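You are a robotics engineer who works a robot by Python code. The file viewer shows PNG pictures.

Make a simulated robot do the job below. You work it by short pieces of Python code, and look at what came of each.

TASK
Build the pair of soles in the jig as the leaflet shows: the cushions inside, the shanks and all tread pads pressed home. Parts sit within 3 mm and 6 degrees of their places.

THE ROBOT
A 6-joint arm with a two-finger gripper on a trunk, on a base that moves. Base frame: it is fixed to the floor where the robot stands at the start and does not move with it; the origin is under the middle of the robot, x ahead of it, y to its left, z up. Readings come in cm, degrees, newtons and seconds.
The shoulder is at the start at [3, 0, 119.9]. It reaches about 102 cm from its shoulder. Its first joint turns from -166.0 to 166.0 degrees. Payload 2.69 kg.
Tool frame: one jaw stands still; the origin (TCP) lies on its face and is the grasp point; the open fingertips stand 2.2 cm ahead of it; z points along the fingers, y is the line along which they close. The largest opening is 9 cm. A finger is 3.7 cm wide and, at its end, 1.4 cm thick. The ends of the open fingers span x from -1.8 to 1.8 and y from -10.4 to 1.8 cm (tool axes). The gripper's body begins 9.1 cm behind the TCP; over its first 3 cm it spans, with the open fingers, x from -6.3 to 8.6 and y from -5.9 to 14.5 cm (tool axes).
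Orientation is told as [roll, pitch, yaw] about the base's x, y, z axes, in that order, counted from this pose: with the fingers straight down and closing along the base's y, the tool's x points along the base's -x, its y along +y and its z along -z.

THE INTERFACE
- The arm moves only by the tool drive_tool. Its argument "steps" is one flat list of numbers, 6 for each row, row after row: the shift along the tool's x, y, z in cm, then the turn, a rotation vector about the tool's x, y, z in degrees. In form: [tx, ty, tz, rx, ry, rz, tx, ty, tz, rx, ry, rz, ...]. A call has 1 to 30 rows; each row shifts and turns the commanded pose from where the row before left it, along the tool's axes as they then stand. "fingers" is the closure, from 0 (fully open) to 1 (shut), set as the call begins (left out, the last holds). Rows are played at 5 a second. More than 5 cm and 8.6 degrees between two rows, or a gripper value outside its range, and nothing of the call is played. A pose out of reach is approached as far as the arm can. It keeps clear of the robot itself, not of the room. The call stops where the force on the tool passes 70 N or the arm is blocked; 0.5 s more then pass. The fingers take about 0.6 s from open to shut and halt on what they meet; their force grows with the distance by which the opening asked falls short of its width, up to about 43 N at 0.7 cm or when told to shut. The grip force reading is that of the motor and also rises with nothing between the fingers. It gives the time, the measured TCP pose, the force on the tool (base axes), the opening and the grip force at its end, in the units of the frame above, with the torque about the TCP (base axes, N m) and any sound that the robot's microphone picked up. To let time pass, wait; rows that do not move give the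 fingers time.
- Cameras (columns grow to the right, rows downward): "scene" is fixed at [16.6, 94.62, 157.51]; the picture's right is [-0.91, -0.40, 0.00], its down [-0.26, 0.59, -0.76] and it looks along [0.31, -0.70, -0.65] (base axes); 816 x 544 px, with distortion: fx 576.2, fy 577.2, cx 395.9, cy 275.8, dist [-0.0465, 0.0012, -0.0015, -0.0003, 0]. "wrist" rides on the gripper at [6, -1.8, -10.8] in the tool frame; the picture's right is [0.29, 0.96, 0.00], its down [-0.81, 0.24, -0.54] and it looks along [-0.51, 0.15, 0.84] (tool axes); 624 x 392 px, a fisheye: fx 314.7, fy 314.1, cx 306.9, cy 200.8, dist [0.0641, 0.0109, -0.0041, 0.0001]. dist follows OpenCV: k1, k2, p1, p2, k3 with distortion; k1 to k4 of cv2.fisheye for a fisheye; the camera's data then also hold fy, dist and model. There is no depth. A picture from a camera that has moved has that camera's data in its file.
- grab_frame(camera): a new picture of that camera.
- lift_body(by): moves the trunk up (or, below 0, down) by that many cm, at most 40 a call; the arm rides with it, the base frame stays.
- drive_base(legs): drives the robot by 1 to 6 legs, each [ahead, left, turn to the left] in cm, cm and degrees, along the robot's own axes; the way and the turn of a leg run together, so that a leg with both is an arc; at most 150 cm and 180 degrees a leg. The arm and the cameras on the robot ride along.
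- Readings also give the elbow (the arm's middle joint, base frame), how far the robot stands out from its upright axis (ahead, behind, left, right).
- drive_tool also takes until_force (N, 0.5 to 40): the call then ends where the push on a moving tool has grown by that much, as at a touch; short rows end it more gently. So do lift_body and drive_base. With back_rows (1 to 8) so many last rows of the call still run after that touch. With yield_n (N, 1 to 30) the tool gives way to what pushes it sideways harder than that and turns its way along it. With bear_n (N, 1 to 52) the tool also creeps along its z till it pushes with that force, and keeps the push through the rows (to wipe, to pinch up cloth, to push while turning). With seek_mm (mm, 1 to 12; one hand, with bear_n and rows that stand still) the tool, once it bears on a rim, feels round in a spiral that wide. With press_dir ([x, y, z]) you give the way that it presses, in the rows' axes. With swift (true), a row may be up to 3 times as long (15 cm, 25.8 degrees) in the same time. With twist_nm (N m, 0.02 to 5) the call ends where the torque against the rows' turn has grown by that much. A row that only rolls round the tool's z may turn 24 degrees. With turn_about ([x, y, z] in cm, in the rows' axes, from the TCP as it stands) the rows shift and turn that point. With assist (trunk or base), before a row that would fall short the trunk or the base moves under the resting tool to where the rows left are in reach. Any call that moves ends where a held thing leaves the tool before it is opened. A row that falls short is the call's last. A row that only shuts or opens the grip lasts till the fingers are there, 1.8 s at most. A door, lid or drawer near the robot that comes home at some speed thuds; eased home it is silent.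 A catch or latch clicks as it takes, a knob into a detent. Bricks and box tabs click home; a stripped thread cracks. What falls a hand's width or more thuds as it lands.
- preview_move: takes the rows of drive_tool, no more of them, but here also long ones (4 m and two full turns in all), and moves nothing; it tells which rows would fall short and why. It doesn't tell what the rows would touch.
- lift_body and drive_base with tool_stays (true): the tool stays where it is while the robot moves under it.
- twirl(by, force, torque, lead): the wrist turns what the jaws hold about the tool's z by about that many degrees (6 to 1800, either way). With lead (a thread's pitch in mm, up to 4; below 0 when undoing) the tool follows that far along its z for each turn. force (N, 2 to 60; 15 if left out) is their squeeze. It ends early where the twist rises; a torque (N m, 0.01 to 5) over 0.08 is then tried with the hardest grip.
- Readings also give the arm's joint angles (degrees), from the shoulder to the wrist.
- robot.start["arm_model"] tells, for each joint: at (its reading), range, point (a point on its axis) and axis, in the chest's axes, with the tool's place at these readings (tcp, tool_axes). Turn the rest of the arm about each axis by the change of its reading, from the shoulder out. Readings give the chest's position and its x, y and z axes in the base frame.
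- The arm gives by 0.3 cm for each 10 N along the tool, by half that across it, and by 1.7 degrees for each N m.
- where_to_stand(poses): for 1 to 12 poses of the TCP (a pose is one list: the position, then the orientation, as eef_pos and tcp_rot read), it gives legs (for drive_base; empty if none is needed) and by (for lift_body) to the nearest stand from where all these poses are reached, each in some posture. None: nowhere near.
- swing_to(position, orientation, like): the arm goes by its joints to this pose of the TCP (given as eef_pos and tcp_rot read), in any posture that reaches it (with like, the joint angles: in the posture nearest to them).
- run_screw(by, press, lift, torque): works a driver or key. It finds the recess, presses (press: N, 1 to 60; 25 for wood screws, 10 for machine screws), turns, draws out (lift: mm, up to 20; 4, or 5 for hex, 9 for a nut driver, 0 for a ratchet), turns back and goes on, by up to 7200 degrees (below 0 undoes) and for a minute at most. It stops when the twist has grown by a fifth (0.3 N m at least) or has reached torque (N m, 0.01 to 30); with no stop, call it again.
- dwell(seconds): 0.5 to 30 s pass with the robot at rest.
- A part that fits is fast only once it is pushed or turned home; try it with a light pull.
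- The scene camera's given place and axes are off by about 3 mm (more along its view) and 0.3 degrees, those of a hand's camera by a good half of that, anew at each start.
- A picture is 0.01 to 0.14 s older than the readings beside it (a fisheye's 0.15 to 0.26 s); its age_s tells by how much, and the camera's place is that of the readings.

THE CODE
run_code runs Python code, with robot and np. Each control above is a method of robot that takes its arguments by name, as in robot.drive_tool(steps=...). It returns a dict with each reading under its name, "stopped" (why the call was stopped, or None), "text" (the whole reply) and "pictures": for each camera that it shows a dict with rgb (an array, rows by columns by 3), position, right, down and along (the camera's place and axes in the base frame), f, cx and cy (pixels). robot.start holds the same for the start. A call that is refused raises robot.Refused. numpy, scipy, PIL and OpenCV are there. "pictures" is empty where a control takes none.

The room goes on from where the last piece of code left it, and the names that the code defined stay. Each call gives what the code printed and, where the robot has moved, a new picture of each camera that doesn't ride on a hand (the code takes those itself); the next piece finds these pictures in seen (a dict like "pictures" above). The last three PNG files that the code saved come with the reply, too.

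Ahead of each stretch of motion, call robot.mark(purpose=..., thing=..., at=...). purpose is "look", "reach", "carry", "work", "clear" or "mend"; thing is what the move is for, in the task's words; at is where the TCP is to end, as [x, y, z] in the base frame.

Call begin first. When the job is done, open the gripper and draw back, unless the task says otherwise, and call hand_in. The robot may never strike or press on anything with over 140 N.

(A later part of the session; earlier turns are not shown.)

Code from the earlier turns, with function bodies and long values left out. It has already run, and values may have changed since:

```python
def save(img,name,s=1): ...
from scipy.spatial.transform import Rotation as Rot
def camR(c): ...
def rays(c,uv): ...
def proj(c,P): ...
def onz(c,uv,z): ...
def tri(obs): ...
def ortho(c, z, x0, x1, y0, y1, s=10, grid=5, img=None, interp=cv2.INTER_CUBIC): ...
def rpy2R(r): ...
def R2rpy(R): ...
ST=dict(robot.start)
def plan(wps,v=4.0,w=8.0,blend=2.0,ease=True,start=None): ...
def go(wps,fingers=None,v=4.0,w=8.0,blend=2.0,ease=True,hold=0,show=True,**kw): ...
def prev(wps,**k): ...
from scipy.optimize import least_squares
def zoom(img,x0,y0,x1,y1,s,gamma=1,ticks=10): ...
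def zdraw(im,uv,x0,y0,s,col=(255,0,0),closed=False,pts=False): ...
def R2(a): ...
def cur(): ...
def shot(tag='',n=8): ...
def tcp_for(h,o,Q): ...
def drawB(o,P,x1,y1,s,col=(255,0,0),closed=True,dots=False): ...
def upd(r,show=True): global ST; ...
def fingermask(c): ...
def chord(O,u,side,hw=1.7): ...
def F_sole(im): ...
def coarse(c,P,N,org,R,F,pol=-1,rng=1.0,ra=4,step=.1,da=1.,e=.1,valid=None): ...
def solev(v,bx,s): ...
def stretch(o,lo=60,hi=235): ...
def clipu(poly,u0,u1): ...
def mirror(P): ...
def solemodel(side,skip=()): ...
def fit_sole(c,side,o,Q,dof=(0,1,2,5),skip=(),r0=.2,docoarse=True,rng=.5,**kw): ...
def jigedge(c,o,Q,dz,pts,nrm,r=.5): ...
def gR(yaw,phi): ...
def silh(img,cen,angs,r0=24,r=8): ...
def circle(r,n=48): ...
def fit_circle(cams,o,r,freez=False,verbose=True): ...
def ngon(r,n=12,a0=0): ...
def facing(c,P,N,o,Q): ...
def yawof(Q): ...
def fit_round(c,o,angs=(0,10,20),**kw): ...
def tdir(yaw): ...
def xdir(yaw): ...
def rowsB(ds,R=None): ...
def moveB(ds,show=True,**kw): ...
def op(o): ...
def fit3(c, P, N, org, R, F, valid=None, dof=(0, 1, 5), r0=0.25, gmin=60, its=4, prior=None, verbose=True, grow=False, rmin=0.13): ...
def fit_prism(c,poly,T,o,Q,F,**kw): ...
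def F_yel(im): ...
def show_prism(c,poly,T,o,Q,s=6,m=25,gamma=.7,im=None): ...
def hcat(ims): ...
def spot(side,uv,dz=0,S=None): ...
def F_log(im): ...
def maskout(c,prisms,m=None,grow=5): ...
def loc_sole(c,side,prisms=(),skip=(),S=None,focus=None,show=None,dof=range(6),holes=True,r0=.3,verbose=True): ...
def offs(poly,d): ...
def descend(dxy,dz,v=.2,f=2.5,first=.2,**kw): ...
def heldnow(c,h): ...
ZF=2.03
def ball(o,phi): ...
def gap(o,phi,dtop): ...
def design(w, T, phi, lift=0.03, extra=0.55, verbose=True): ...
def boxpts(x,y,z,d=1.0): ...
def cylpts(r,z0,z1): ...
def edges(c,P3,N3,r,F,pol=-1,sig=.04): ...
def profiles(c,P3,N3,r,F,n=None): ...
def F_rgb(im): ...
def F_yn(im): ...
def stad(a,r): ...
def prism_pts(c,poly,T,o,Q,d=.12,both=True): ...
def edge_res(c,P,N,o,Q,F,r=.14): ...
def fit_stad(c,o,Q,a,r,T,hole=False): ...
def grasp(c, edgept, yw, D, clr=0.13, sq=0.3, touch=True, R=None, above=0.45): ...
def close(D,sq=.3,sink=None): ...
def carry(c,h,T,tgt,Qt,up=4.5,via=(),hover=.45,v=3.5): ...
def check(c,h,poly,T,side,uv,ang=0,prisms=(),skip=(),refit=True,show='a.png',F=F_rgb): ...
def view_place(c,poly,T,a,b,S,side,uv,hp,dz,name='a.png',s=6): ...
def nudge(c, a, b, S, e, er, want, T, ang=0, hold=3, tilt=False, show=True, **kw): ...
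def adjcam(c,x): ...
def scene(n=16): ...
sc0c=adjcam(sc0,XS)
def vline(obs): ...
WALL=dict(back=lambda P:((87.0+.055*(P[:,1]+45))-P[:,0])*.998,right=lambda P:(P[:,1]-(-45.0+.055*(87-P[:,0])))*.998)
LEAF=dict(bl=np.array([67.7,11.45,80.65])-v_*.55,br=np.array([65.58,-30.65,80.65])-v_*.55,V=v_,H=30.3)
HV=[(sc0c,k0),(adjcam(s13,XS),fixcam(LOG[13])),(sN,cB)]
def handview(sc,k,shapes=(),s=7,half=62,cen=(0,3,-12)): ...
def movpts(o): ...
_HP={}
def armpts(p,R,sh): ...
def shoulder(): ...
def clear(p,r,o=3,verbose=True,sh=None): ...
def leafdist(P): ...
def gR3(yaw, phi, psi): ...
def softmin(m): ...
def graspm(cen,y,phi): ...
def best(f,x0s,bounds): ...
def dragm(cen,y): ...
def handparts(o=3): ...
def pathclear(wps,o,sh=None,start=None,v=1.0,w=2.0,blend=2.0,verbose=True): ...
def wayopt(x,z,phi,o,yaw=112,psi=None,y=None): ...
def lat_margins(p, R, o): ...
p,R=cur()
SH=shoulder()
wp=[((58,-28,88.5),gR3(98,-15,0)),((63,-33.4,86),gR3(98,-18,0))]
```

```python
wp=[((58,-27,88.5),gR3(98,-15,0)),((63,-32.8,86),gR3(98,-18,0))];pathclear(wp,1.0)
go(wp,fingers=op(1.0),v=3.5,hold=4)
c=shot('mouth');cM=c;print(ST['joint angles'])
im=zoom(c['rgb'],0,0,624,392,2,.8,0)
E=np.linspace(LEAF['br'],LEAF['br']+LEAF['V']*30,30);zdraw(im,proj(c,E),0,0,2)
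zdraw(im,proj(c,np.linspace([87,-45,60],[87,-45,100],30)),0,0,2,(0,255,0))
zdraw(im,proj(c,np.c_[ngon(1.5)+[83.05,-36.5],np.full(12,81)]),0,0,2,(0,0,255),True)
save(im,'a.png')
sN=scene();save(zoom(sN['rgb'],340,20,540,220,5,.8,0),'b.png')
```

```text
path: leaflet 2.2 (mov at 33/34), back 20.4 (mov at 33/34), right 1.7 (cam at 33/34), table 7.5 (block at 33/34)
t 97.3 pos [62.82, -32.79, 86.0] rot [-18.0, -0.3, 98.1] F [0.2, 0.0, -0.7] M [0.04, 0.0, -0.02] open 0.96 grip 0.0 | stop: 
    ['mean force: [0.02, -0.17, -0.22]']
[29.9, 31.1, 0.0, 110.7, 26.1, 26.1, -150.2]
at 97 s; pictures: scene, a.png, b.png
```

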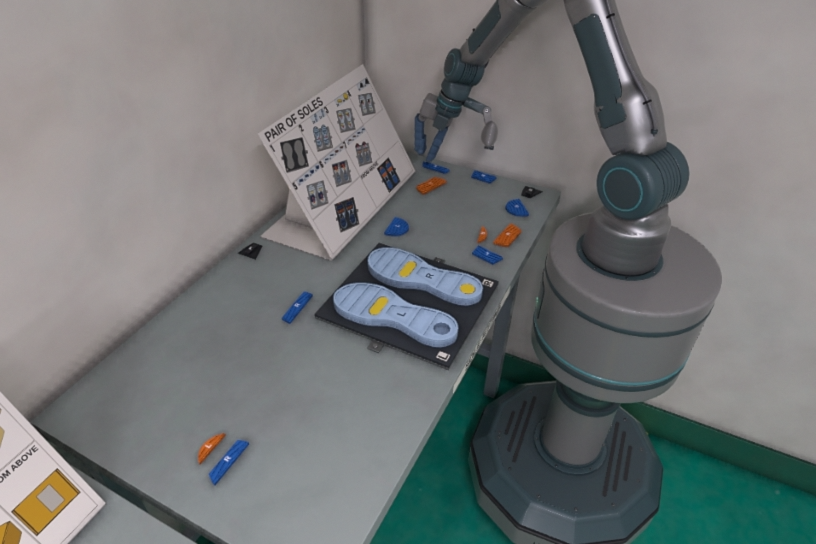

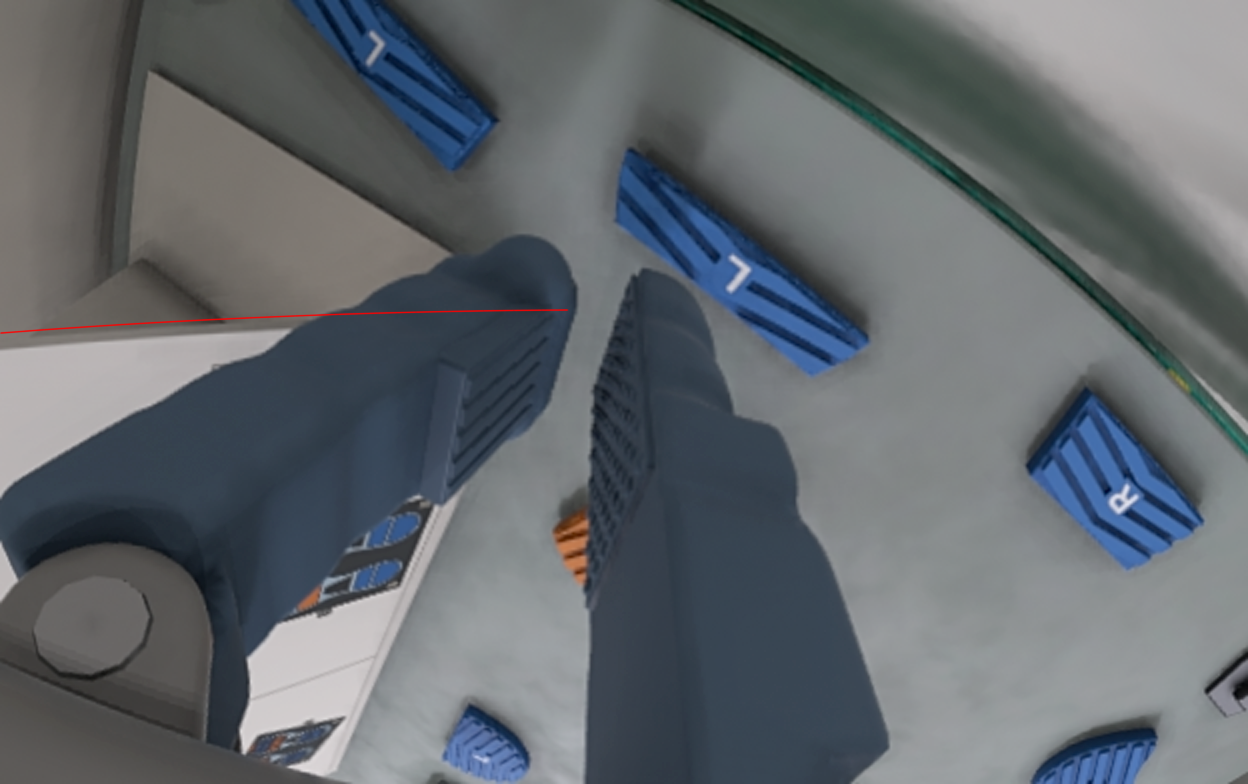

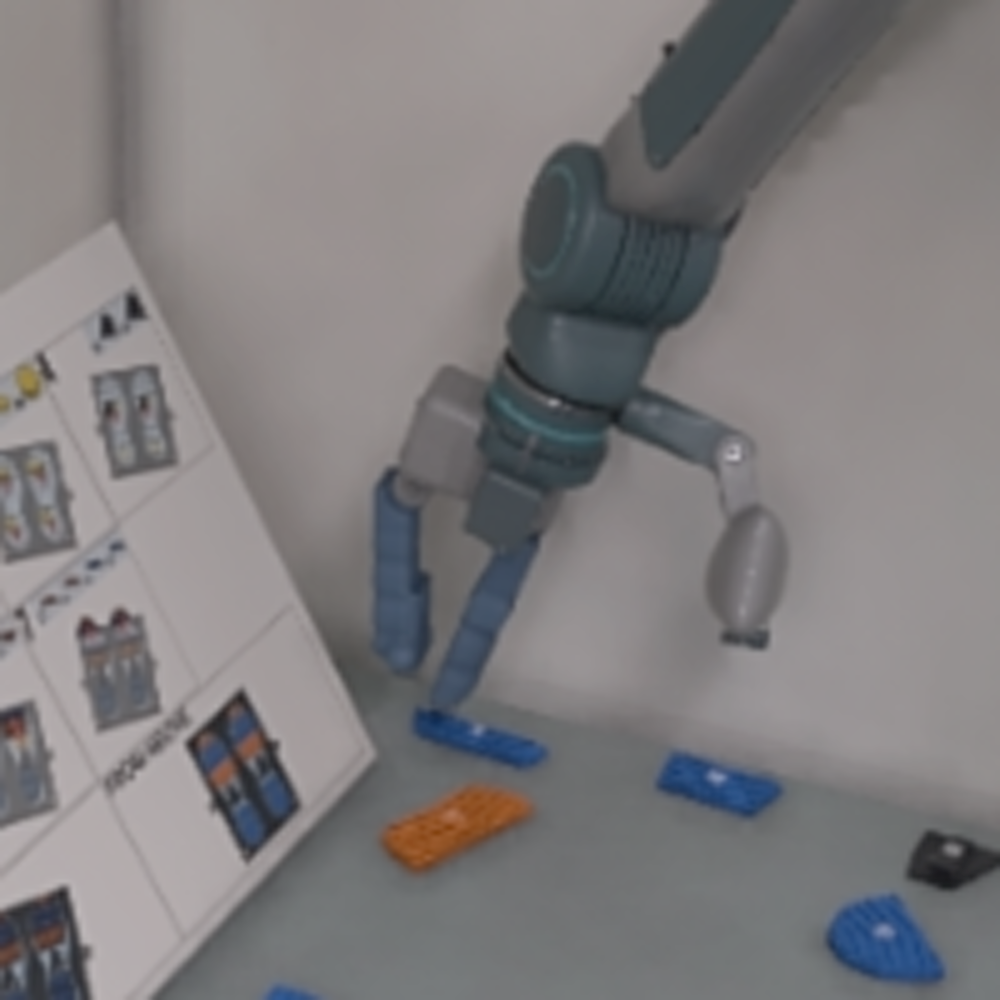

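```python
HV.append((sN,cM))
def hv2(sc,k,cen,half,s,shapes=()):
    return handview(sc,k,shapes,s=s,half=half,cen=cen)
save(hcat([hv2(a,b,(-3,-1,-11),22,11) for a,b in [HV[0],HV[1],HV[3]]]),'a.png')
```

```text
at 97 s; pictures: a.png
```

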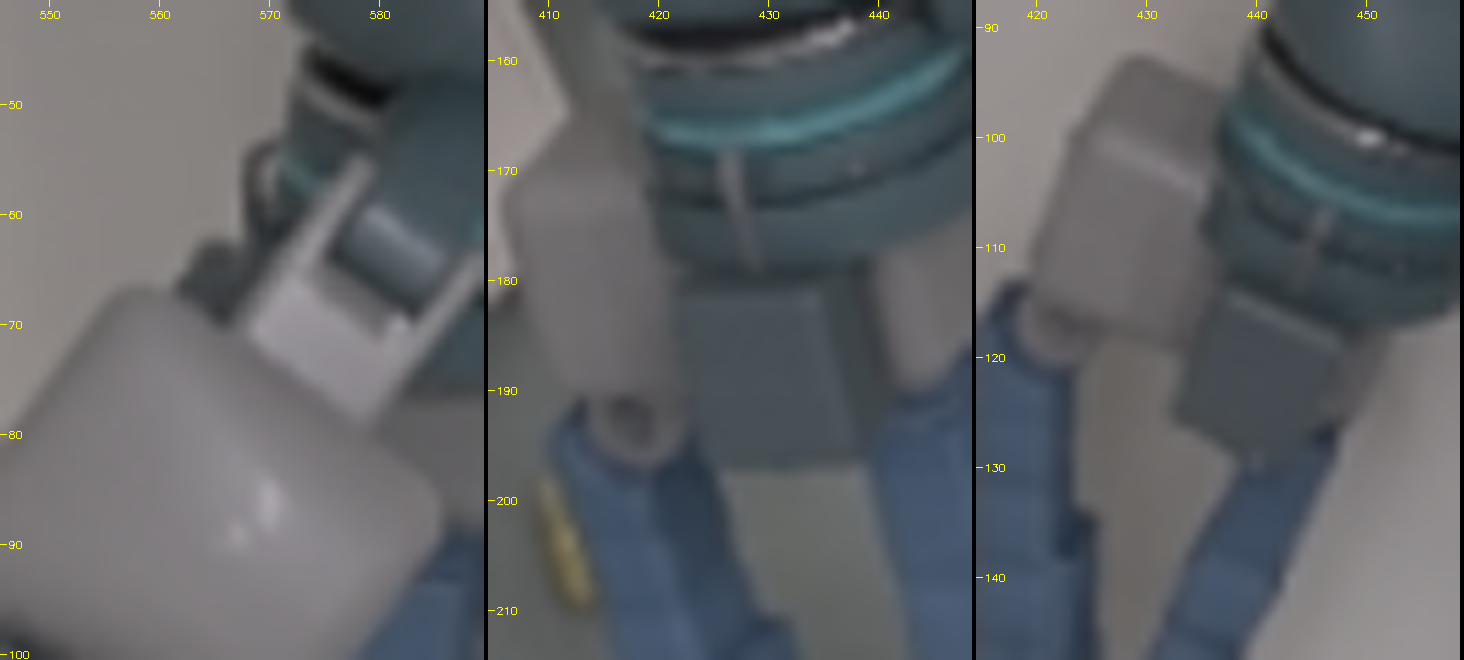

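```python
def tritool(obs):
    O=[]
    for (sc,k),uv in obs:
        t=dict(sc);t['position']=k['R'].T@(sc['position']-k['p']);t['right'],t['down'],t['along']=camR(sc)@k['R'];O.append((t,uv))
    return tri(O)
print('top outer +y corner',tritool([(HV[0],(564,63)),(HV[1],(435,180.7)),(HV[3],(447.6,118.5))]))
def ontoolx(hv,uv,x):
    sc,k=hv;o=k['R'].T@(sc['position']-k['p']);d=rays(sc,uv)@k['R'];return o+d*((x-o[0])/d[:,0])[:,None]
for x in (-4.5,-5.5,-6.3):
    print(x,ontoolx(HV[1],[(422.5,181),(435,180.7),(438.5,196.5),(425.5,197)],x).ravel(),ontoolx(HV[3],[(437.5,114),(447.6,118.5),(442,129.5),(432.7,124.5)],x).ravel())
def ontooly(hv,uv,y):
    sc,k=hv;o=k['R'].T@(sc['position']-k['p']);d=rays(sc,uv)@k['R'];return o+d*((y-o[1])/d[:,1])[:,None]
print('sc0 box',ontooly(HV[0],[(564,62.5),(561.5,67)],-3),ontooly(HV[0],[(564,62.5),(561.5,67)],-.3))
print('wrist cam',ontooly(HV[0],[(621,63),(629,73),(622,81),(614,74)],-.5))
print('block',ontooly(HV[0],[(538.5,92),(558,67),(586,87),(567,112),(548,105)],12.3))
print('plate',onz(cM,[(76,35),(225,125),(66,125)],80.3),'strut',onz(cM,[(72,130),(110,160)],80.3),'scene strut',onz(sc0c,[(240+228/5,50+845/5),(240+352/5,50+890/5)],80.3))
u_=(LEAF['br']-LEAF['bl']);u_/=np.linalg.norm(u_);n_=np.cross(u_,LEAF['V'])
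for uv in [(0,174),(70,169),(140,164.5),(0,167),(70,162)]:
    d=rays(cM,[uv])[0];t=((LEAF['br']-cM['position'])@u_)/(d@u_);q=cM['position']+t*d;print(uv,q,'off plane',(q-LEAF['br'])@n_, 'n',n_)
print('table edge',onz(cM,[(333,0),(480,85),(620,225)],80.15),'skirting',rays(cM,[(343,0),(486,82)]),cM['position'])
save(ortho(cM,81.0,40,90,-46,-22,24,grid=2),'a.png')
```

```text
top outer +y corner (array([ -4.094,   1.356, -12.852]), [0.56, 0.36, 0.33])
-4.5 [ -4.5    -0.844 -12.874  -4.5     1.881 -12.845  -4.5     1.789  -9.394  -4.5    -1.105  -9.338] [ -4.5    -1.375 -12.694  -4.5     1.278 -12.701  -4.5     1.073  -9.458  -4.5    -1.487  -9.659]
-5.5 [ -5.5    -0.253 -13.374  -5.5     2.442 -13.346  -5.5     2.351  -9.933  -5.5    -0.512  -9.878] [ -5.5    -1.33  -13.192  -5.5     1.303 -13.2    -5.5     1.1    -9.982  -5.5    -1.441 -10.182]
-6.3 [ -6.3     0.219 -13.775  -6.3     2.89  -13.746  -6.3     2.8   -10.364  -6.3    -0.037 -10.309] [ -6.3    -1.293 -13.591  -6.3     1.323 -13.599  -6.3     1.121 -10.401  -6.3    -1.403 -10.599]
sc0 box [[ -4.546  -3.    -12.012]
 [ -4.881  -3.    -11.03 ]] [[ -4.198  -0.3   -12.952]
 [ -4.525  -0.3   -11.991]]
wrist cam [[  6.506  -0.5   -14.501]
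 [  8.411  -0.5   -12.858]
 [  7.504  -0.5   -11.108]
 [  5.712  -0.5   -12.203]]
block [[ -6.212  12.3   -11.228]
 [ -3.476  12.3   -16.378]
 [  2.072  12.3   -13.639]
 [ -0.365  12.3    -8.394]
 [ -4.061  12.3    -9.076]]
plate [[ 84.875 -31.127  80.3  ]
 [ 69.467 -30.481  80.3  ]
 [ 85.282 -22.648  80.3  ]] strut [[ 84.317 -22.587  80.3  ]
 [ 78.9   -22.325  80.3  ]] scene strut [[85.208  2.187 80.3  ]
 [78.012  2.949 80.3  ]]
(0, 174) [ 71.993 -30.972  92.765] off plane 0.4281597918552978 n [-0.867  0.044  0.496]
(70, 169) [ 70.669 -30.905  90.499] off plane 0.4563986876016874 n [-0.867  0.044  0.496]
(140, 164.5) [ 69.24  -30.833  87.968] off plane 0.44521908375983377 n [-0.867  0.044  0.496]
(0, 167) [ 72.342 -30.99   92.575] off plane 0.031234974168846553 n [-0.867  0.044  0.496]
(70, 162) [ 71.016 -30.923  90.241] off plane 0.026830315042244868 n [-0.867  0.044  0.496]
table edge [[ 66.491 -39.696  80.15 ]
 [ 57.992 -39.606  80.15 ]
 [ 45.445 -38.445  80.15 ]] skirting [[ 0.238 -0.052 -0.97 ]
 [-0.236 -0.051 -0.97 ]] [ 61.906 -39.017  96.922]
at 97 s; pictures: a.png
```

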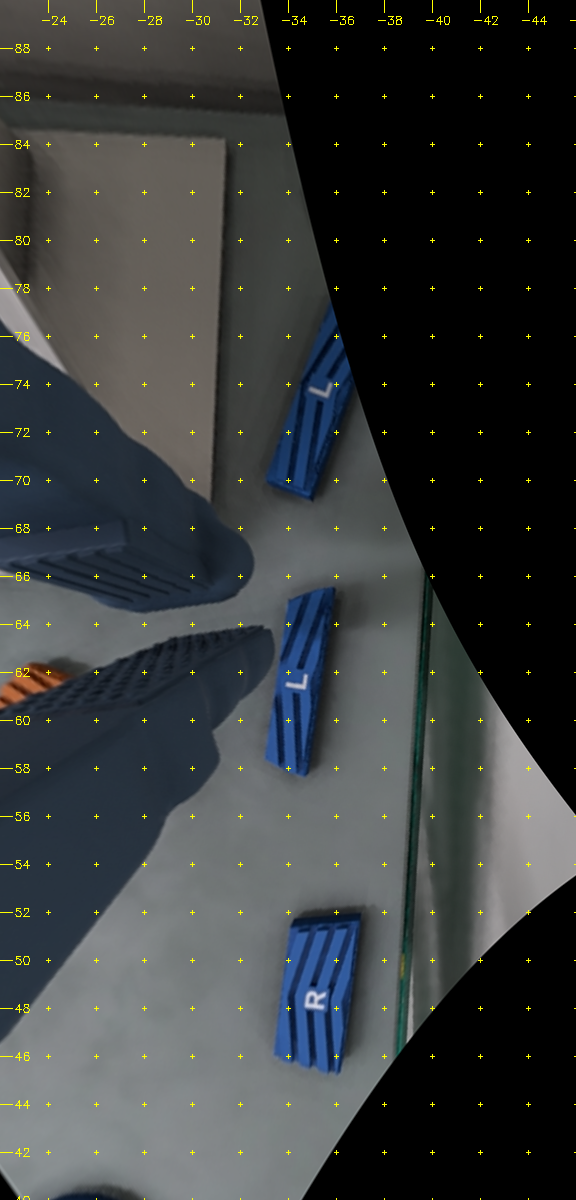

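```python
for uv in [(240+228/5,50+845/5),(240+236/5,50+770/5),(240+245/5,50+690/5)]:
    d=rays(sc0c,[uv])[0];print(sc0c['position']+d*(2.2-sc0c['position'][1])/d[1])
for uv in [(72,130),(50,145),(30,158)]:
    d=rays(cM,[uv])[0];print(cM['position']+d*(-22.6-cM['position'][1])/d[1])
from scipy.spatial import ConvexHull
def surf(V,d=.7):
    V=np.array(V,float);h=ConvexHull(V);out=[]
    for s in h.simplices:
        a,b,c_=V[s];n=int(np.ceil(max(np.linalg.norm(b-a),np.linalg.norm(c_-a),np.linalg.norm(c_-b))/d))
        out+=[a+(b-a)*i/n+(c_-a)*j/n for i in range(n+1) for j in range(n+1-i)]
    P=np.array(out);hv=V[h.vertices];_,k=np.unique(np.round(P/(d*.9)),axis=0,return_index=True);return np.vstack([P[k],hv])
def bx8(x,y,z): return [(a,b,c_) for a in x for b in y for c_ in z]
def cylV(r,z0,z1,n=14): return [(r*np.cos(t),r*np.sin(t),z) for t in np.linspace(0,2*np.pi,n,endpoint=False) for z in (z0,z1)]
BLK=[(x,y,z) for x,z in [(-6.3,-11.2),(-3.5,-16.5),(2.1,-13.7),(-.4,-8.3),(-4.1,-9.0)] for y in (10.9,13.9)]+[(x,y,z) for x,z in [(-4.5,-11.5),(-3,-14.5),(.3,-13.2),(-1,-10)] for y in (10.0,14.5)]
_H2={}
def hand2(o):
    o=round(o,1)
    if o not in _H2:
        parts=dict(fixed=surf(bx8((-1.7,1.7),(0,1.4),(-2,1.5))+bx8((-1.9,1.9),(0,2.6),(-9,-4))+bx8((-1.6,1.6),(0,.3),(2.03,2.0))),mov=surf(movpts(o)),body=surf(bx8((-2.2,2.2),(-5.9,2.8),(-13.5,-8.7))),
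          cam=surf([(x,y,z) for x,z in [(6.4,-14.6),(8.6,-12.8),(7.5,-10.2),(5.6,-9.8),(4.8,-12)] for y in (-3.3,-.3)]+bx8((3,),(-2,0),(-12,-14))),box=surf(bx8((-4.4,-2),(-1.5,1.5),(-13,-9.3))),
          block=surf(BLK),bracket=np.vstack([surf(bx8((-1.2,1.2),(2.5,10.3),(-17.3,-15))),surf(bx8((-1.3,1.3),(8.5,10.5),(-17,-15))+bx8((-2.5,1),(10.5,12),(-14.5,-14)))]),wrist=surf(cylV(3.2,-11,-15)+cylV(3.6,-16,-20)))
        _H2[o]=(np.vstack(list(parts.values())),np.concatenate([[i]*len(v) for i,v in enumerate(parts.values())]),list(parts))
    return _H2[o]
LU=u_;LV=LEAF['V'];LN=n_;LBR=LEAF['br'];LW=np.linalg.norm(LEAF['br']-LEAF['bl'])
def sd_box(q,lo,hi):
    d=np.maximum(lo-q,q-hi);return np.linalg.norm(np.maximum(d,0),axis=1)+np.minimum(d.max(1),0)
STR=ConvexHull([(x+.053*(y+22.6),y,z) for x,z in [(66.2,80.15),(84.6,80.15),(78.3,102)] for y in (-22.6,2.4)]).equations
def envd(P):
    q=(P-LBR)@np.array([LU,LV,LN]).T
    return np.stack([sd_box(q,np.array([-LW,0,0.]),np.array([0,30.3,.5])),WALL['back'](P),WALL['right'](P),(P@STR[:,:3].T+STR[:,3]).max(1),P[:,2]-81.3],1)
ENV=['leaflet','back','right','strut','table']
def allpts(p,R,o,sh=None):
    P,lab,ks=hand2(o);h,f,L=armpts(p,R,SH if sh is None else sh)
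    return np.vstack([np.array(p)+P@R.T,h,f]),np.r_[lab,np.full(len(h),len(ks)),np.full(len(f),len(ks)+1)],ks+['house','fore'],L
def armpts(p,R,sh):
    wc=np.array(p)+R@[0,0,-23.8];d=wc-sh;L=np.linalg.norm(d)
    a,b=40.8,37.6;x=(L*L+a*a-b*b)/(2*L);hh=np.sqrt(max(a*a-x*x,0));u=d/L;up=np.array([0,0,1.])-u*u[2];up/=np.linalg.norm(up)
    el=sh+u*x+up*(hh+2);f=(wc-el)/np.linalg.norm(wc-el);ax=np.cross(f,R[:,2]);ax/=np.linalg.norm(ax);e1=np.cross(ax,f)
    t=np.linspace(0,2*np.pi,24,endpoint=False);ring=np.outer(np.cos(t),f)+np.outer(np.sin(t),e1);ring2=np.outer(np.cos(t),ax)+np.outer(np.sin(t),e1)
    house=np.vstack([wc+ax*s+r*ring for s,r in ((-4.1,1.5),(-4.1,3.1),(-2,3.4),(0,3.4),(2,3.4),(4.1,3.1),(4.1,1.5))])
    fore=(wc-np.arange(3,18,1.2)[:,None,None]*f+3.6*ring2[None]).reshape(-1,3)
    return house,fore,L
def margin(p,R,o,verbose=False,soft=False):
    P,lab,ks,L=allpts(p,R,o);D_=envd(P);D_[lab<2,4]=9;m=D_.min(0)
    if verbose: print(', '.join('%s %.1f (%s)'%(n,m[i],ks[lab[D_[:,i].argmin()]]) for i,n in enumerate(ENV)),'reach %.1f'%L)
    m=np.r_[m,(76.8-L)*.7+.8]
    return -np.log(np.exp(-8*m).sum())/8 if soft else m.min()
import time;t0=time.time();margin(*cur(),1.0,True);print(time.time()-t0,len(hand2(1.0)[0]))
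from scipy.optimize import differential_evolution as DE
CEN=np.array([83.05,-36.5])
def dragpose(y,cen=CEN):
    yaw,phi,psi,cx,cy=y;R=gR3(yaw,phi,psi);xo=1.55*np.clip(psi/2,-1,1);return np.r_[cen+[cx,cy],80.95]-R@[xo,.1,ZF],R
for nm,b in [('A',(90,140)),('B',(-70,20))]:
    r=DE(lambda y:-margin(*dragpose(y),.5,soft=True),[b,(-45,25),(-45,45),(-.3,.6),(-.9,.9)],maxiter=30,popsize=12,seed=1,polish=False);print('drag',nm,r.x.round(1),end=' ');margin(*dragpose(r.x),.5,True)
def gpose(y,cen):
    yaw,phi,psi,xo=y;R=gR3(yaw,phi,psi);return np.r_[cen,80.15+2.05+1.55*abs(np.sin(np.radians(psi)))]+tdir(yaw)*(1.6-1.4*np.tan(np.radians(phi)))+xdir(yaw)*(xo+1.4*np.tan(np.radians(psi))),R
for nm,b,cen in [('A',(80,140),(80.2,-34.3)),('B',(-60,30),CEN),('B',(-60,30),(80.5,-35.5))]:
    r=DE(lambda y:-margin(*gpose(y,cen),3.4,soft=True),[b,(2,15),(-16,16),(-.8,.8)],maxiter=30,popsize=12,seed=1,polish=False);print('grasp',nm,cen,r.x.round(1),end=' ');margin(*gpose(r.x,cen),3.4,True)
```

```text
[85.199  2.2   80.311]
[84.151  2.2   84.79 ]
[83.062  2.2   89.349]
[ 84.299 -22.6    80.313]
[ 83.382 -22.6    83.289]
[ 82.795 -22.6    85.599]
leaflet 2.0 (mov), back 20.7 (mov), right 1.7 (cam), strut 7.7 (mov), table 8.3 (block) reach 51.0
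0.1561274528503418 3167
drag A [106.1 -30.7 -15.8  -0.3   0.9] leaflet 0.9 (wrist), back 2.2 (mov), right 0.9 (cam), strut 7.3 (house), table 1.3 (block) reach 63.1
drag B [-3.4  5.1 17.8  0.3 -0. ] leaflet 1.0 (bracket), back 0.9 (block), right 0.8 (mov), strut 0.7 (block), table 9.0 (fixed) reach 72.0
grasp A (80.2, -34.3) [110.4   3.    9.1  -0.8] leaflet 1.0 (house), back 1.2 (cam), right 1.0 (cam), strut 7.7 (fore), table 9.0 (fixed) reach 75.3
grasp B [ 83.05 -36.5 ] [-6.2 10.3 15.2 -0.8] leaflet 1.1 (bracket), back 0.8 (block), right 0.6 (house), strut 0.5 (block), table 8.0 (body) reach 72.2
grasp B (80.5, -35.5) [-15.   13.6  10.5  -0.6] leaflet 0.6 (bracket), back 0.6 (block), right 0.6 (house), strut 0.5 (block), table 7.7 (body) reach 70.9
at 97 s; pictures: none, as the robot has not moved
```

```python
def station(y,s,ref):
    yaw,phi,psi,lat,z=y;R=gR3(yaw,phi,psi);r=R@np.array(ref,float)
    # reference point of the hand lies s behind the leaflet's plane; TCP at height z, lat beyond the edge
    A=np.array([LN,LU,[0,0,1.]]);p=np.linalg.solve(A,[LN@LBR-s-LN@r,LU@LBR+lat,z]);return p,R
t0=time.time()
for s in (-5,-3.5,-2,-1,0,1,2,3.5):
    r=DE(lambda y:-margin(*station(y,s,(-4,0,-11)),.5,soft=True),[(85,135),(-30,15),(-25,25),(-2,10),(84,92)],maxiter=25,popsize=10,seed=1,polish=False);p,R=station(r.x,s,(-4,0,-11));print('A',s,r.x.round(1),p.round(1),end=' ');margin(p,R,.5,True)
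print(time.time()-t0)
```

```text
A -5 [ 85.1 -18.1 -25.    8.5  87.4] [ 70.8 -39.4  87.4] leaflet 2.1 (body), back 12.5 (mov), right 2.1 (cam), strut 7.2 (box), table 8.2 (block) reach 56.9
A -3.5 [ 94.1  13.7 -24.8   9.2  86.1] [ 67.2 -40.   86.1] leaflet 1.5 (box), back 11.6 (body), right 1.6 (fixed), strut 4.0 (house), table 9.0 (fixed) reach 64.4
A -2 [110.7  -0.2 -22.9   9.4  89.3] [ 75.8 -40.5  89.3] leaflet 1.2 (box), back 6.0 (mov), right 1.3 (cam), strut 5.7 (house), table 9.0 (fixed) reach 65.8
A -1 [109.1  -3.4 -24.4   9.7  87.9] [ 76.5 -40.9  87.9] leaflet 0.9 (box), back 5.7 (mov), right 1.0 (cam), strut 5.9 (house), table 9.0 (fixed) reach 65.2
A 0 [108.4  -3.8 -24.6   9.8  90.6] [ 79.1 -41.2  90.6] leaflet 0.8 (box), back 3.1 (mov), right 0.9 (cam), strut 5.8 (house), table 9.0 (fixed) reach 67.9
A 1 [106.7 -10.6 -24.9   9.2  85.7] [ 78.4 -40.5  85.7] leaflet 0.9 (wrist), back 4.8 (mov), right 0.9 (cam), strut 5.7 (house), table 8.4 (block) reach 64.6
A 2 [107.    7.3  17.3   1.6  84.2] [ 75.3 -32.7  84.2] leaflet 1.0 (box), back 2.6 (house), right 1.0 (cam), strut 7.2 (mov), table 9.0 (fixed) reach 75.1
A 3.5 [88.7 12.9 18.1 -0.6 84.4] [ 75.8 -30.6  84.4] leaflet 1.5 (house), back 2.0 (house), right 1.7 (house), strut 5.7 (mov), table 9.0 (fixed) reach 75.5
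21.987767934799194
at 97 s; pictures: none, as the robot has not moved
```

```python
from scipy.sparse import lil_matrix
def X2pose(x): return np.array(x[:3],float),gR3(*x[3:])
def pose2X(p,R):
    s=least_squares(lambda y:Rot.from_matrix(gR3(*y).T@R).as_rotvec(),[R2rpy(R)[2],0,0]);return np.r_[p,s.x]
def partm(x,o,zmin=None):
    p,R=X2pose(x);P,lab,ks,L=allpts(p,R,o);D_=envd(P)
    if zmin is None: D_[lab<2,4]=9
    else: D_[lab<2,4]=P[lab<2,2]-zmin+1.3
    idx=np.r_[0,np.flatnonzero(np.diff(lab))+1];return np.r_[np.minimum.reduceat(D_,idx,axis=0).ravel(),(76.8-L)*.7+.8]
SC=np.array([1,1,1,.15,.2,.2])
def optpath(X0,N,o,zmin=None,target=1.3,it=25,lam=.35,mu=.05):
    X0=np.array(X0,float);s=np.r_[0,np.cumsum(np.linalg.norm(np.diff(X0,axis=0)*SC,axis=1))];X=np.stack([np.interp(np.linspace(0,s[-1],N),s,X0[:,k]) for k in range(6)],1)
    zm=[None if (zmin is None or i<2 or i>N-3) else zmin for i in range(N)]
    m=len(partm(X[0],o))
    def res(y):
        Y=np.vstack([X[0],y.reshape(-1,6)/SC,X[-1]]);r=[np.maximum(target-partm(Y[i],o,zm[i]),0)**1.5 for i in range(1,N-1)]
        return np.r_[np.concatenate(r),lam*(np.diff(Y,2,axis=0)*SC).ravel(),mu*(np.diff(Y,axis=0)*SC).ravel()]
    n=N-2;S_=lil_matrix((n*m+6*n+6*(N-1),6*n),dtype=int)
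    for i in range(n):
        S_[i*m:(i+1)*m,6*i:6*i+6]=1
        for k in range(6):
            for j in (i-1,i,i+1):
                if 0<=j<n: S_[n*m+6*j+k,6*i+k]=1
            for j in (i,i+1): S_[n*m+6*n+6*j+k,6*i+k]=1
    r=least_squares(res,(X[1:-1]*SC).ravel(),jac_sparsity=S_,max_nfev=it,diff_step=None,x_scale=1.0)
    return np.vstack([X[0],r.x.reshape(-1,6)/SC,X[-1]])
def report(Y,o,every=1):
    worst=9
    for i in range(len(Y)):
        if i%every==0: print(Y[i].round(1),end=' ');margin(*X2pose(Y[i]),o,True)
        if i: worst=min(worst,min(margin(*X2pose(Y[i-1]*(1-t)+Y[i]*t),o) for t in (.25,.5,.75,1)))
    print('worst',round(worst,2))
for ps in (-16,-8,-3):
    r=DE(lambda y:-margin(*dragpose([y[0],y[1],ps,y[2],y[3]]),.5,soft=True),[(90,135),(-35,-10),(0,.6),(-.9,.9)],maxiter=20,popsize=10,seed=1,polish=False);print('drag',ps,r.x.round(1),end=' ');margin(*dragpose([*r.x[:2],ps,*r.x[2:]]),.5,True)
for ps in (2,):
  for cy in (.7,.9,1.1):
    r=DE(lambda y:-margin(*(lambda p,R:(p+R@[3.1,0,0],R))(*dragpose([y[0],y[1],ps,y[2],cy]))[::1] if False else dragpose([y[0],y[1],ps,y[2],cy]),.5,soft=True),[(90,135),(-35,-10),(0,.6)],maxiter=20,popsize=10,seed=1,polish=False);print('drag',ps,cy,r.x.round(1),end=' ');margin(*dragpose([*r.x[:2],ps,r.x[2],cy]),.5,True)
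```

```text
drag -16 [106.2 -30.8   0.1   0.8] leaflet 0.9 (wrist), back 1.8 (mov), right 0.9 (cam), strut 7.3 (house), table 1.3 (block) reach 63.4
drag -8 [ 95.1 -21.6   0.1   0.9] leaflet 0.5 (wrist), back 1.4 (mov), right 0.4 (cam), strut 7.0 (house), table 4.3 (block) reach 67.4
drag -3 [ 90.1 -14.6   0.5   0.9] leaflet 0.4 (house), back -0.0 (mov), right -0.4 (cam), strut 7.6 (fore), table 6.2 (block) reach 71.1
drag 2 0.7 [ 96.9 -18.6   0. ] leaflet 0.9 (wrist), back 1.2 (mov), right 0.8 (cam), strut 7.5 (block), table 5.1 (block) reach 69.2
drag 2 0.9 [100.3 -17.6   0. ] leaflet 1.0 (house), back 1.0 (mov), right 0.9 (cam), strut 7.9 (box), table 5.4 (block) reach 69.6
drag 2 1.1 [102.9 -18.    0. ] leaflet 1.1 (wrist), back 1.1 (mov), right 1.0 (cam), strut 7.8 (box), table 5.3 (block) reach 69.6
at 97 s; pictures: none, as the robot has not moved
```

```python
Xc=pose2X(*cur());print(Xc)
pD,RD=dragpose([99,-18,3,.1,.8]);XD=np.r_[pD+[0,0,1.0],99,-18,3];margin(*X2pose(XD),.5,True)
t0=time.time()
YA=optpath([Xc,[67,-34.3,85,98,-12,0],[72,-34,85,104,-4,6],[75.3,-32.7,84.2,107,5,15],[78,-32.3,84,105,-4,12],XD],20,.5,zmin=81.9,it=30);report(YA,.5);print(time.time()-t0)
```

```text
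[ 62.762 -32.766  86.024  98.039 -18.059   0.254]
leaflet 1.3 (wrist), back 1.0 (mov), right 0.6 (cam), strut 8.1 (block), table 6.3 (block) reach 69.8
[ 62.8 -32.8  86.   98.  -18.1   0.3] leaflet 2.4 (mov), back 20.7 (mov), right 1.7 (cam), strut 7.7 (mov), table 8.3 (block) reach 51.0
[ 63.6 -33.4  86.   95.5 -15.7  -0.5] leaflet 1.6 (mov), back 19.7 (mov), right 1.5 (cam), strut 8.2 (body), table 8.9 (block) reach 52.5
[ 64.4 -33.8  85.9  93.1 -13.4  -1.1] leaflet 1.2 (mov), back 18.5 (mov), right 1.3 (cam), strut 8.7 (body), table 9.0 (fixed) reach 54.0
[ 65.3 -34.1  85.9  90.7 -11.2  -1.5] leaflet 1.3 (mov), back 17.3 (mov), right 1.3 (cam), strut 8.0 (box), table 9.0 (fixed) reach 55.5
[ 66.2 -34.2  85.9  88.7  -9.   -1.6] leaflet 1.3 (mov), back 16.1 (mov), right 1.3 (cam), strut 7.0 (box), table 9.0 (fixed) reach 57.1
[ 67.  -34.2  85.9  87.2  -6.9  -1.3] leaflet 1.3 (mov), back 15.0 (mov), right 1.3 (cam), strut 7.0 (box), table 9.0 (fixed) reach 58.7
[ 67.8 -34.2  85.9  86.9  -4.9  -0.3] leaflet 1.2 (body), back 13.9 (mov), right 1.2 (cam), strut 7.0 (box), table 9.0 (fixed) reach 60.3
[ 68.7 -34.   86.   89.2  -2.8   1.3] leaflet 1.1 (body), back 12.7 (mov), right 1.1 (cam), strut 7.2 (box), table 9.0 (fixed) reach 62.1
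[ 69.6 -33.8  85.9  95.2  -0.2   4. ] leaflet 0.8 (body), back 11.2 (mov), right 0.8 (cam), strut 7.4 (box), table 9.0 (fixed) reach 64.5
[ 71.  -33.8  85.6 104.    3.2   7.8] leaflet 0.8 (box), back 9.0 (mov), right 0.9 (cam), strut 7.6 (box), table 9.0 (fixed) reach 68.0
[ 73.5 -34.   84.7 108.3   9.2  12.7] leaflet 0.5 (box), back 4.3 (house), right 0.7 (cam), strut 8.2 (box), table 9.0 (fixed) reach 73.4
[ 75.3 -33.7  84.2 108.7  11.1  13.9] leaflet 1.2 (house), back 1.7 (house), right 1.1 (block), strut 7.8 (fore), table 9.0 (fixed) reach 75.7
[ 76.5 -33.4  84.1 108.8   9.4  13.9] leaflet 1.3 (house), back 1.1 (house), right 1.3 (block), strut 7.6 (fore), table 9.0 (fixed) reach 76.3
[ 77.4 -33.3  84.2 108.7   6.1  13.4] leaflet 1.3 (house), back 1.5 (house), right 1.3 (cam), strut 7.8 (mov), table 9.0 (fixed) reach 75.9
[ 78.2 -33.1  84.2 108.4   2.1  12.2] leaflet 1.3 (house), back 1.7 (body), right 1.3 (cam), strut 7.7 (mov), table 9.0 (fixed) reach 75.1
[ 79.  -33.1  84.2 107.9  -2.1  10.7] leaflet 1.3 (house), back 1.6 (mov), right 1.3 (cam), strut 7.7 (mov), table 9.0 (fixed) reach 74.1
[ 79.8 -33.1  84.1 106.9  -6.1   8.8] leaflet 1.2 (box), back 1.4 (mov), right 1.3 (cam), strut 7.6 (box), table 9.0 (fixed) reach 73.0
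[ 80.7 -33.3  84.1 105.3 -10.1   6.6] leaflet 1.2 (house), back 1.3 (mov), right 1.2 (cam), strut 7.6 (box), table 8.5 (block) reach 71.9
[ 81.5 -33.7  84.  102.6 -14.    4.5] leaflet 1.1 (wrist), back 1.2 (mov), right 1.0 (cam), strut 7.7 (box), table 7.4 (block) reach 70.7
[ 82.4 -34.4  84.   99.  -18.    3. ] leaflet 1.3 (wrist), back 1.0 (mov), right 0.6 (cam), strut 8.1 (block), table 6.3 (block) reach 69.8
worst -0.2
5.554688453674316
at 97 s; pictures: none, as the robot has not moved
```

```python
import inspect
print(cur())
c=shot('ctx'); save(c['rgb'],'w.png') if False else None
from PIL import Image
Image.fromarray(c['rgb']).resize((1248,784),Image.LANCZOS).save('w.png')
s=robot.grab_frame(camera='scene')['pictures']['scene']
Image.fromarray(s['rgb']).resize((1632,1088),Image.LANCZOS).save('s.png')
```

```text
(array([ 62.762, -32.766,  86.024]), array([[ 0.14 , -0.942,  0.306],
       [-0.99 , -0.132,  0.048],
       [-0.004, -0.31 , -0.951]]))
at 97 s; pictures: w.png, s.png
```

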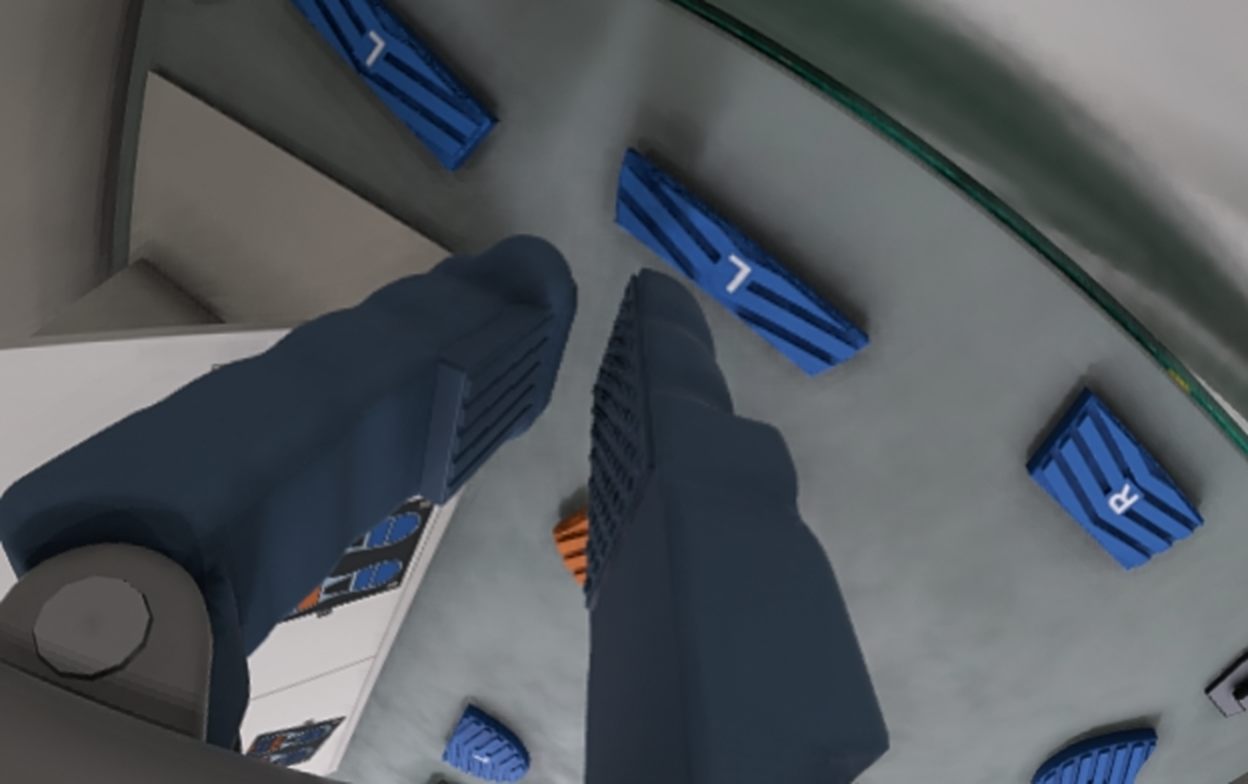

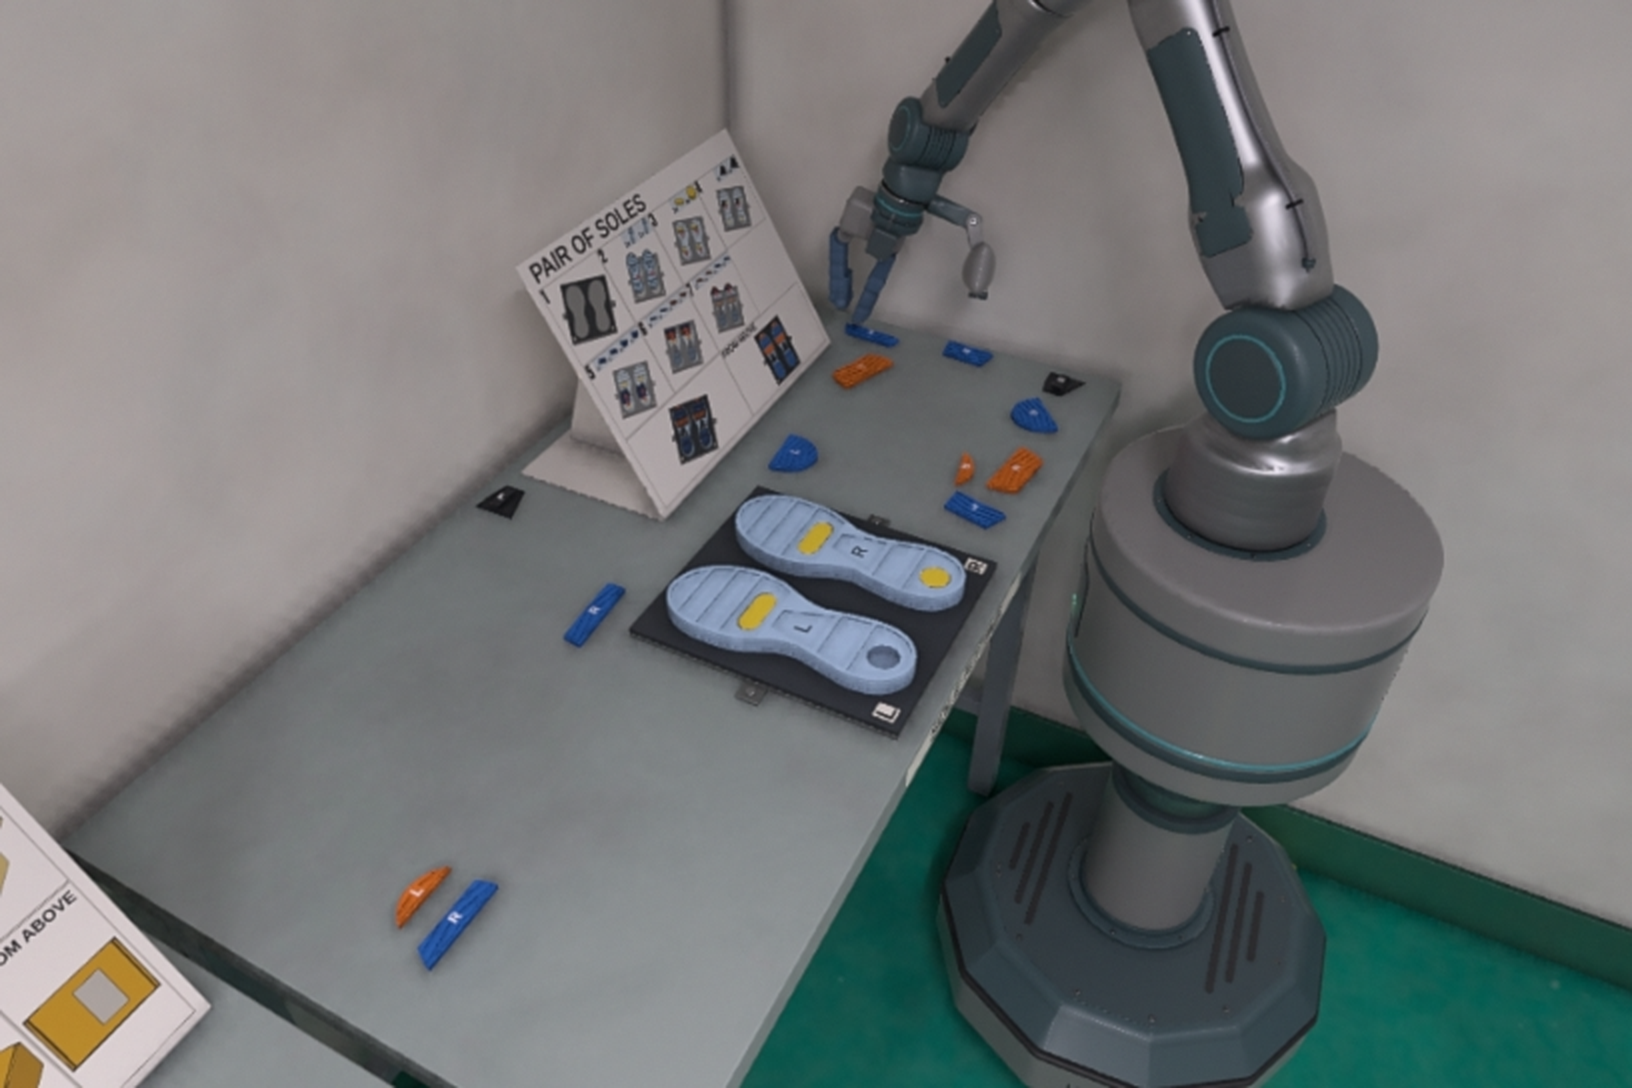

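```python
print(BLK); print(LU,LV,LN,LBR,LW); print(STR)
P,lab,ks=hand2(3.6);print(ks,len(P))
for i,k in enumerate(ks): print(k,P[lab==i].min(0).round(1),P[lab==i].max(0).round(1),(lab==i).sum())
import time
t=time.time();[margin(*X2pose(YA[5]),1.0) for _ in range(50)];print((time.time()-t)/50)
print(ST['text'])
```

```text
[(-6.3, 10.9, -11.2), (-6.3, 13.9, -11.2), (-3.5, 10.9, -16.5), (-3.5, 13.9, -16.5), (2.1, 10.9, -13.7), (2.1, 13.9, -13.7), (-0.4, 10.9, -8.3), (-0.4, 13.9, -8.3), (-4.1, 10.9, -9.0), (-4.1, 13.9, -9.0), (-4.5, 10.0, -11.5), (-4.5, 14.5, -11.5), (-3, 10.0, -14.5), (-3, 14.5, -14.5), (0.3, 10.0, -13.2), (0.3, 14.5, -13.2), (-1, 10.0, -10), (-1, 14.5, -10)]
[-0.05  -0.999  0.   ] [ 0.495 -0.026  0.868] [-0.867  0.044  0.496] [ 65.308 -30.635  80.172] 42.15334387685038
[[   0.       1.       0.      -2.4  ]
 [  -0.      -1.      -0.     -22.6  ]
 [  -0.874    0.046    0.484   20.11 ]
 [  -0.874    0.046    0.484   20.11 ]
 [   0.      -0.      -1.      80.15 ]
 [   0.      -0.      -1.      80.15 ]
 [   0.96    -0.051    0.277 -104.509]
 [   0.96    -0.051    0.277 -104.509]]
['fixed', 'mov', 'body', 'cam', 'box', 'block', 'bracket', 'wrist'] 3193
fixed [-1.9  0.  -9. ] [1.9 2.6 2. ] 378
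mov [-2.  -6.7 -8.6] [ 2.  -3.8  1.7] 334
body [ -2.2  -5.9 -13.5] [ 2.2  2.8 -8.7] 432
cam [  3.   -3.3 -14.6] [ 8.6  0.  -9.8] 245
box [ -4.4  -1.5 -13. ] [-2.   1.5 -9.3] 138
block [ -6.3  10.  -16.5] [ 2.1 14.5 -8.3] 481
bracket [ -2.5   2.5 -17.3] [  1.3  12.  -14. ] 367
wrist [ -3.6  -3.5 -20. ] [  3.6   3.5 -11. ] 818
0.004391412734985351
t: 97.3
eef_pos: [62.82, -32.79, 86.0]
tcp_rot: [-18.0, -0.3, 98.1]
wrist_force: [0.2, 0.0, -0.7]
mean force: [0.02, -0.17, -0.22]
moment: [0.04, 0.0, -0.02]
opening: 0.96
grip_force: 0.0
joint angles: [29.9, 31.1, 0.0, 110.7, 26.1, 26.1, -150.2]
elbow: [32.71, -20.81, 135.95]
joints allow a turn about the tool's z of: [320.0, -20.0]
trunk travel left (down, up): [-10.1, 43.9]
robot x, y, heading: [8.34, -8.47, -0.1]
stands out: [57.8, 27.0, 27.0, 33.2]
chest position: [8.75, -8.59, 103.17]
chest axes: [[1.0, 0.0001, -0.0027], [-0.0001, 1.0, 0.0013], [0.0027, -0.0013, 1.0]]
at 97 s; pictures: none, as the robot has not moved
```

```python
import time
def gR3b(A):
    A=np.atleast_2d(A)
    return Rot.from_euler('z',A[:,0:1],degrees=True).as_matrix()@rpy2R([0,0,0])@Rot.from_euler('y',-A[:,2:3],degrees=True).as_matrix()@Rot.from_euler('x',-A[:,1:2],degrees=True).as_matrix()
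print(np.abs(gR3b([[100,-10,12]])[0]-gR3(100,-10,12)).max())
_t=np.linspace(0,2*np.pi,24,endpoint=False)
def armb(p,R,sh):
    wc=p+R[:,:,2]*-23.8;d=wc-sh;L=np.linalg.norm(d,axis=1);a,b=40.8,37.6
    x=(L*L+a*a-b*b)/(2*L);hh=np.sqrt(np.maximum(a*a-x*x,0));u=d/L[:,None];up=np.array([0,0,1.])-u*u[:,2:3];up/=np.linalg.norm(up,axis=1)[:,None]
    el=sh+u*x[:,None]+up*(hh+2)[:,None];f=wc-el;f/=np.linalg.norm(f,axis=1)[:,None];ax=np.cross(f,R[:,:,2]);ax/=np.linalg.norm(ax,axis=1)[:,None];e1=np.cross(ax,f)
    c_,s_=np.cos(_t)[None,:,None],np.sin(_t)[None,:,None]
    ring=c_*f[:,None]+s_*e1[:,None];ring2=c_*ax[:,None]+s_*e1[:,None]
    house=np.concatenate([(wc+ax*s)[:,None]+r*ring for s,r in ((-4.1,1.5),(-4.1,3.1),(-2,3.4),(0,3.4),(2,3.4),(4.1,3.1),(4.1,1.5))],1)
    fore=np.concatenate([(wc-k*f)[:,None]+3.6*ring2 for k in np.arange(3,12,1.2)],1)
    return house,fore,L
def partb(X,o,zfloor=None):
    X=np.atleast_2d(X);R=gR3b(X[:,3:]);P,lab,ks=hand2(o);h,f,L=armb(X[:,:3],R,SH)
    W_=np.concatenate([X[:,None,:3]+np.einsum('kij,nj->kni',R,P,optimize=True),h,f],1).astype(np.float32)
    lab=np.r_[lab,np.full(h.shape[1],len(ks)),np.full(f.shape[1],len(ks)+1)]
    K,N_=W_.shape[:2];F=W_.reshape(-1,3)
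    q=(F-LBR.astype(np.float32))@np.array([LU,LV,LN],np.float32).T
    d0=np.maximum(-LW-q[:,0],q[:,0]);d1=np.maximum(-q[:,1],q[:,1]-30.3);d2=np.maximum(-q[:,2],q[:,2]-.5)
    dl=np.sqrt(np.maximum(d0,0)**2+np.maximum(d1,0)**2+np.maximum(d2,0)**2)+np.minimum(np.maximum(np.maximum(d0,d1),d2),0)
    st=np.maximum.reduce([F@STR[i,:3].astype(np.float32)+np.float32(STR[i,3]) for i in (0,1,2,6)])
    idx=np.r_[0,np.flatnonzero(np.diff(lab))+1]
    M=np.stack([np.minimum.reduceat(a.reshape(K,N_),idx,axis=1) for a in (dl,WALL['back'](F),WALL['right'](F),st,F[:,2]-81.3)],2).astype(float)
    if zfloor is None: M[:,:2,4]=9
    else: M[:,:2,4]+=(81.3-np.asarray(zfloor,float)+1.3).reshape(-1,1)
    return np.c_[M.reshape(K,-1),(76.8-L)*.7+.8]
t=time.time();m=partb(YA,1.0).min(1);print(time.time()-t);print(m.round(2));print(np.array([margin(*X2pose(x),1.0) for x in YA]).round(2))
import os;print(os.cpu_count())
```

```text
0.0
0.05294489860534668
[1.68 1.21 0.96 1.2  1.27 1.32 1.16 1.07 0.83 0.78 0.51 1.07 1.13 1.26 1.26 1.26 1.22 1.21 1.04 0.58]
[1.68 1.21 0.96 1.2  1.27 1.32 1.16 1.07 0.83 0.78 0.51 1.07 1.13 1.26 1.26 1.26 1.22 1.21 1.04 0.58]
2
at 97 s; pictures: none, as the robot has not moved
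```

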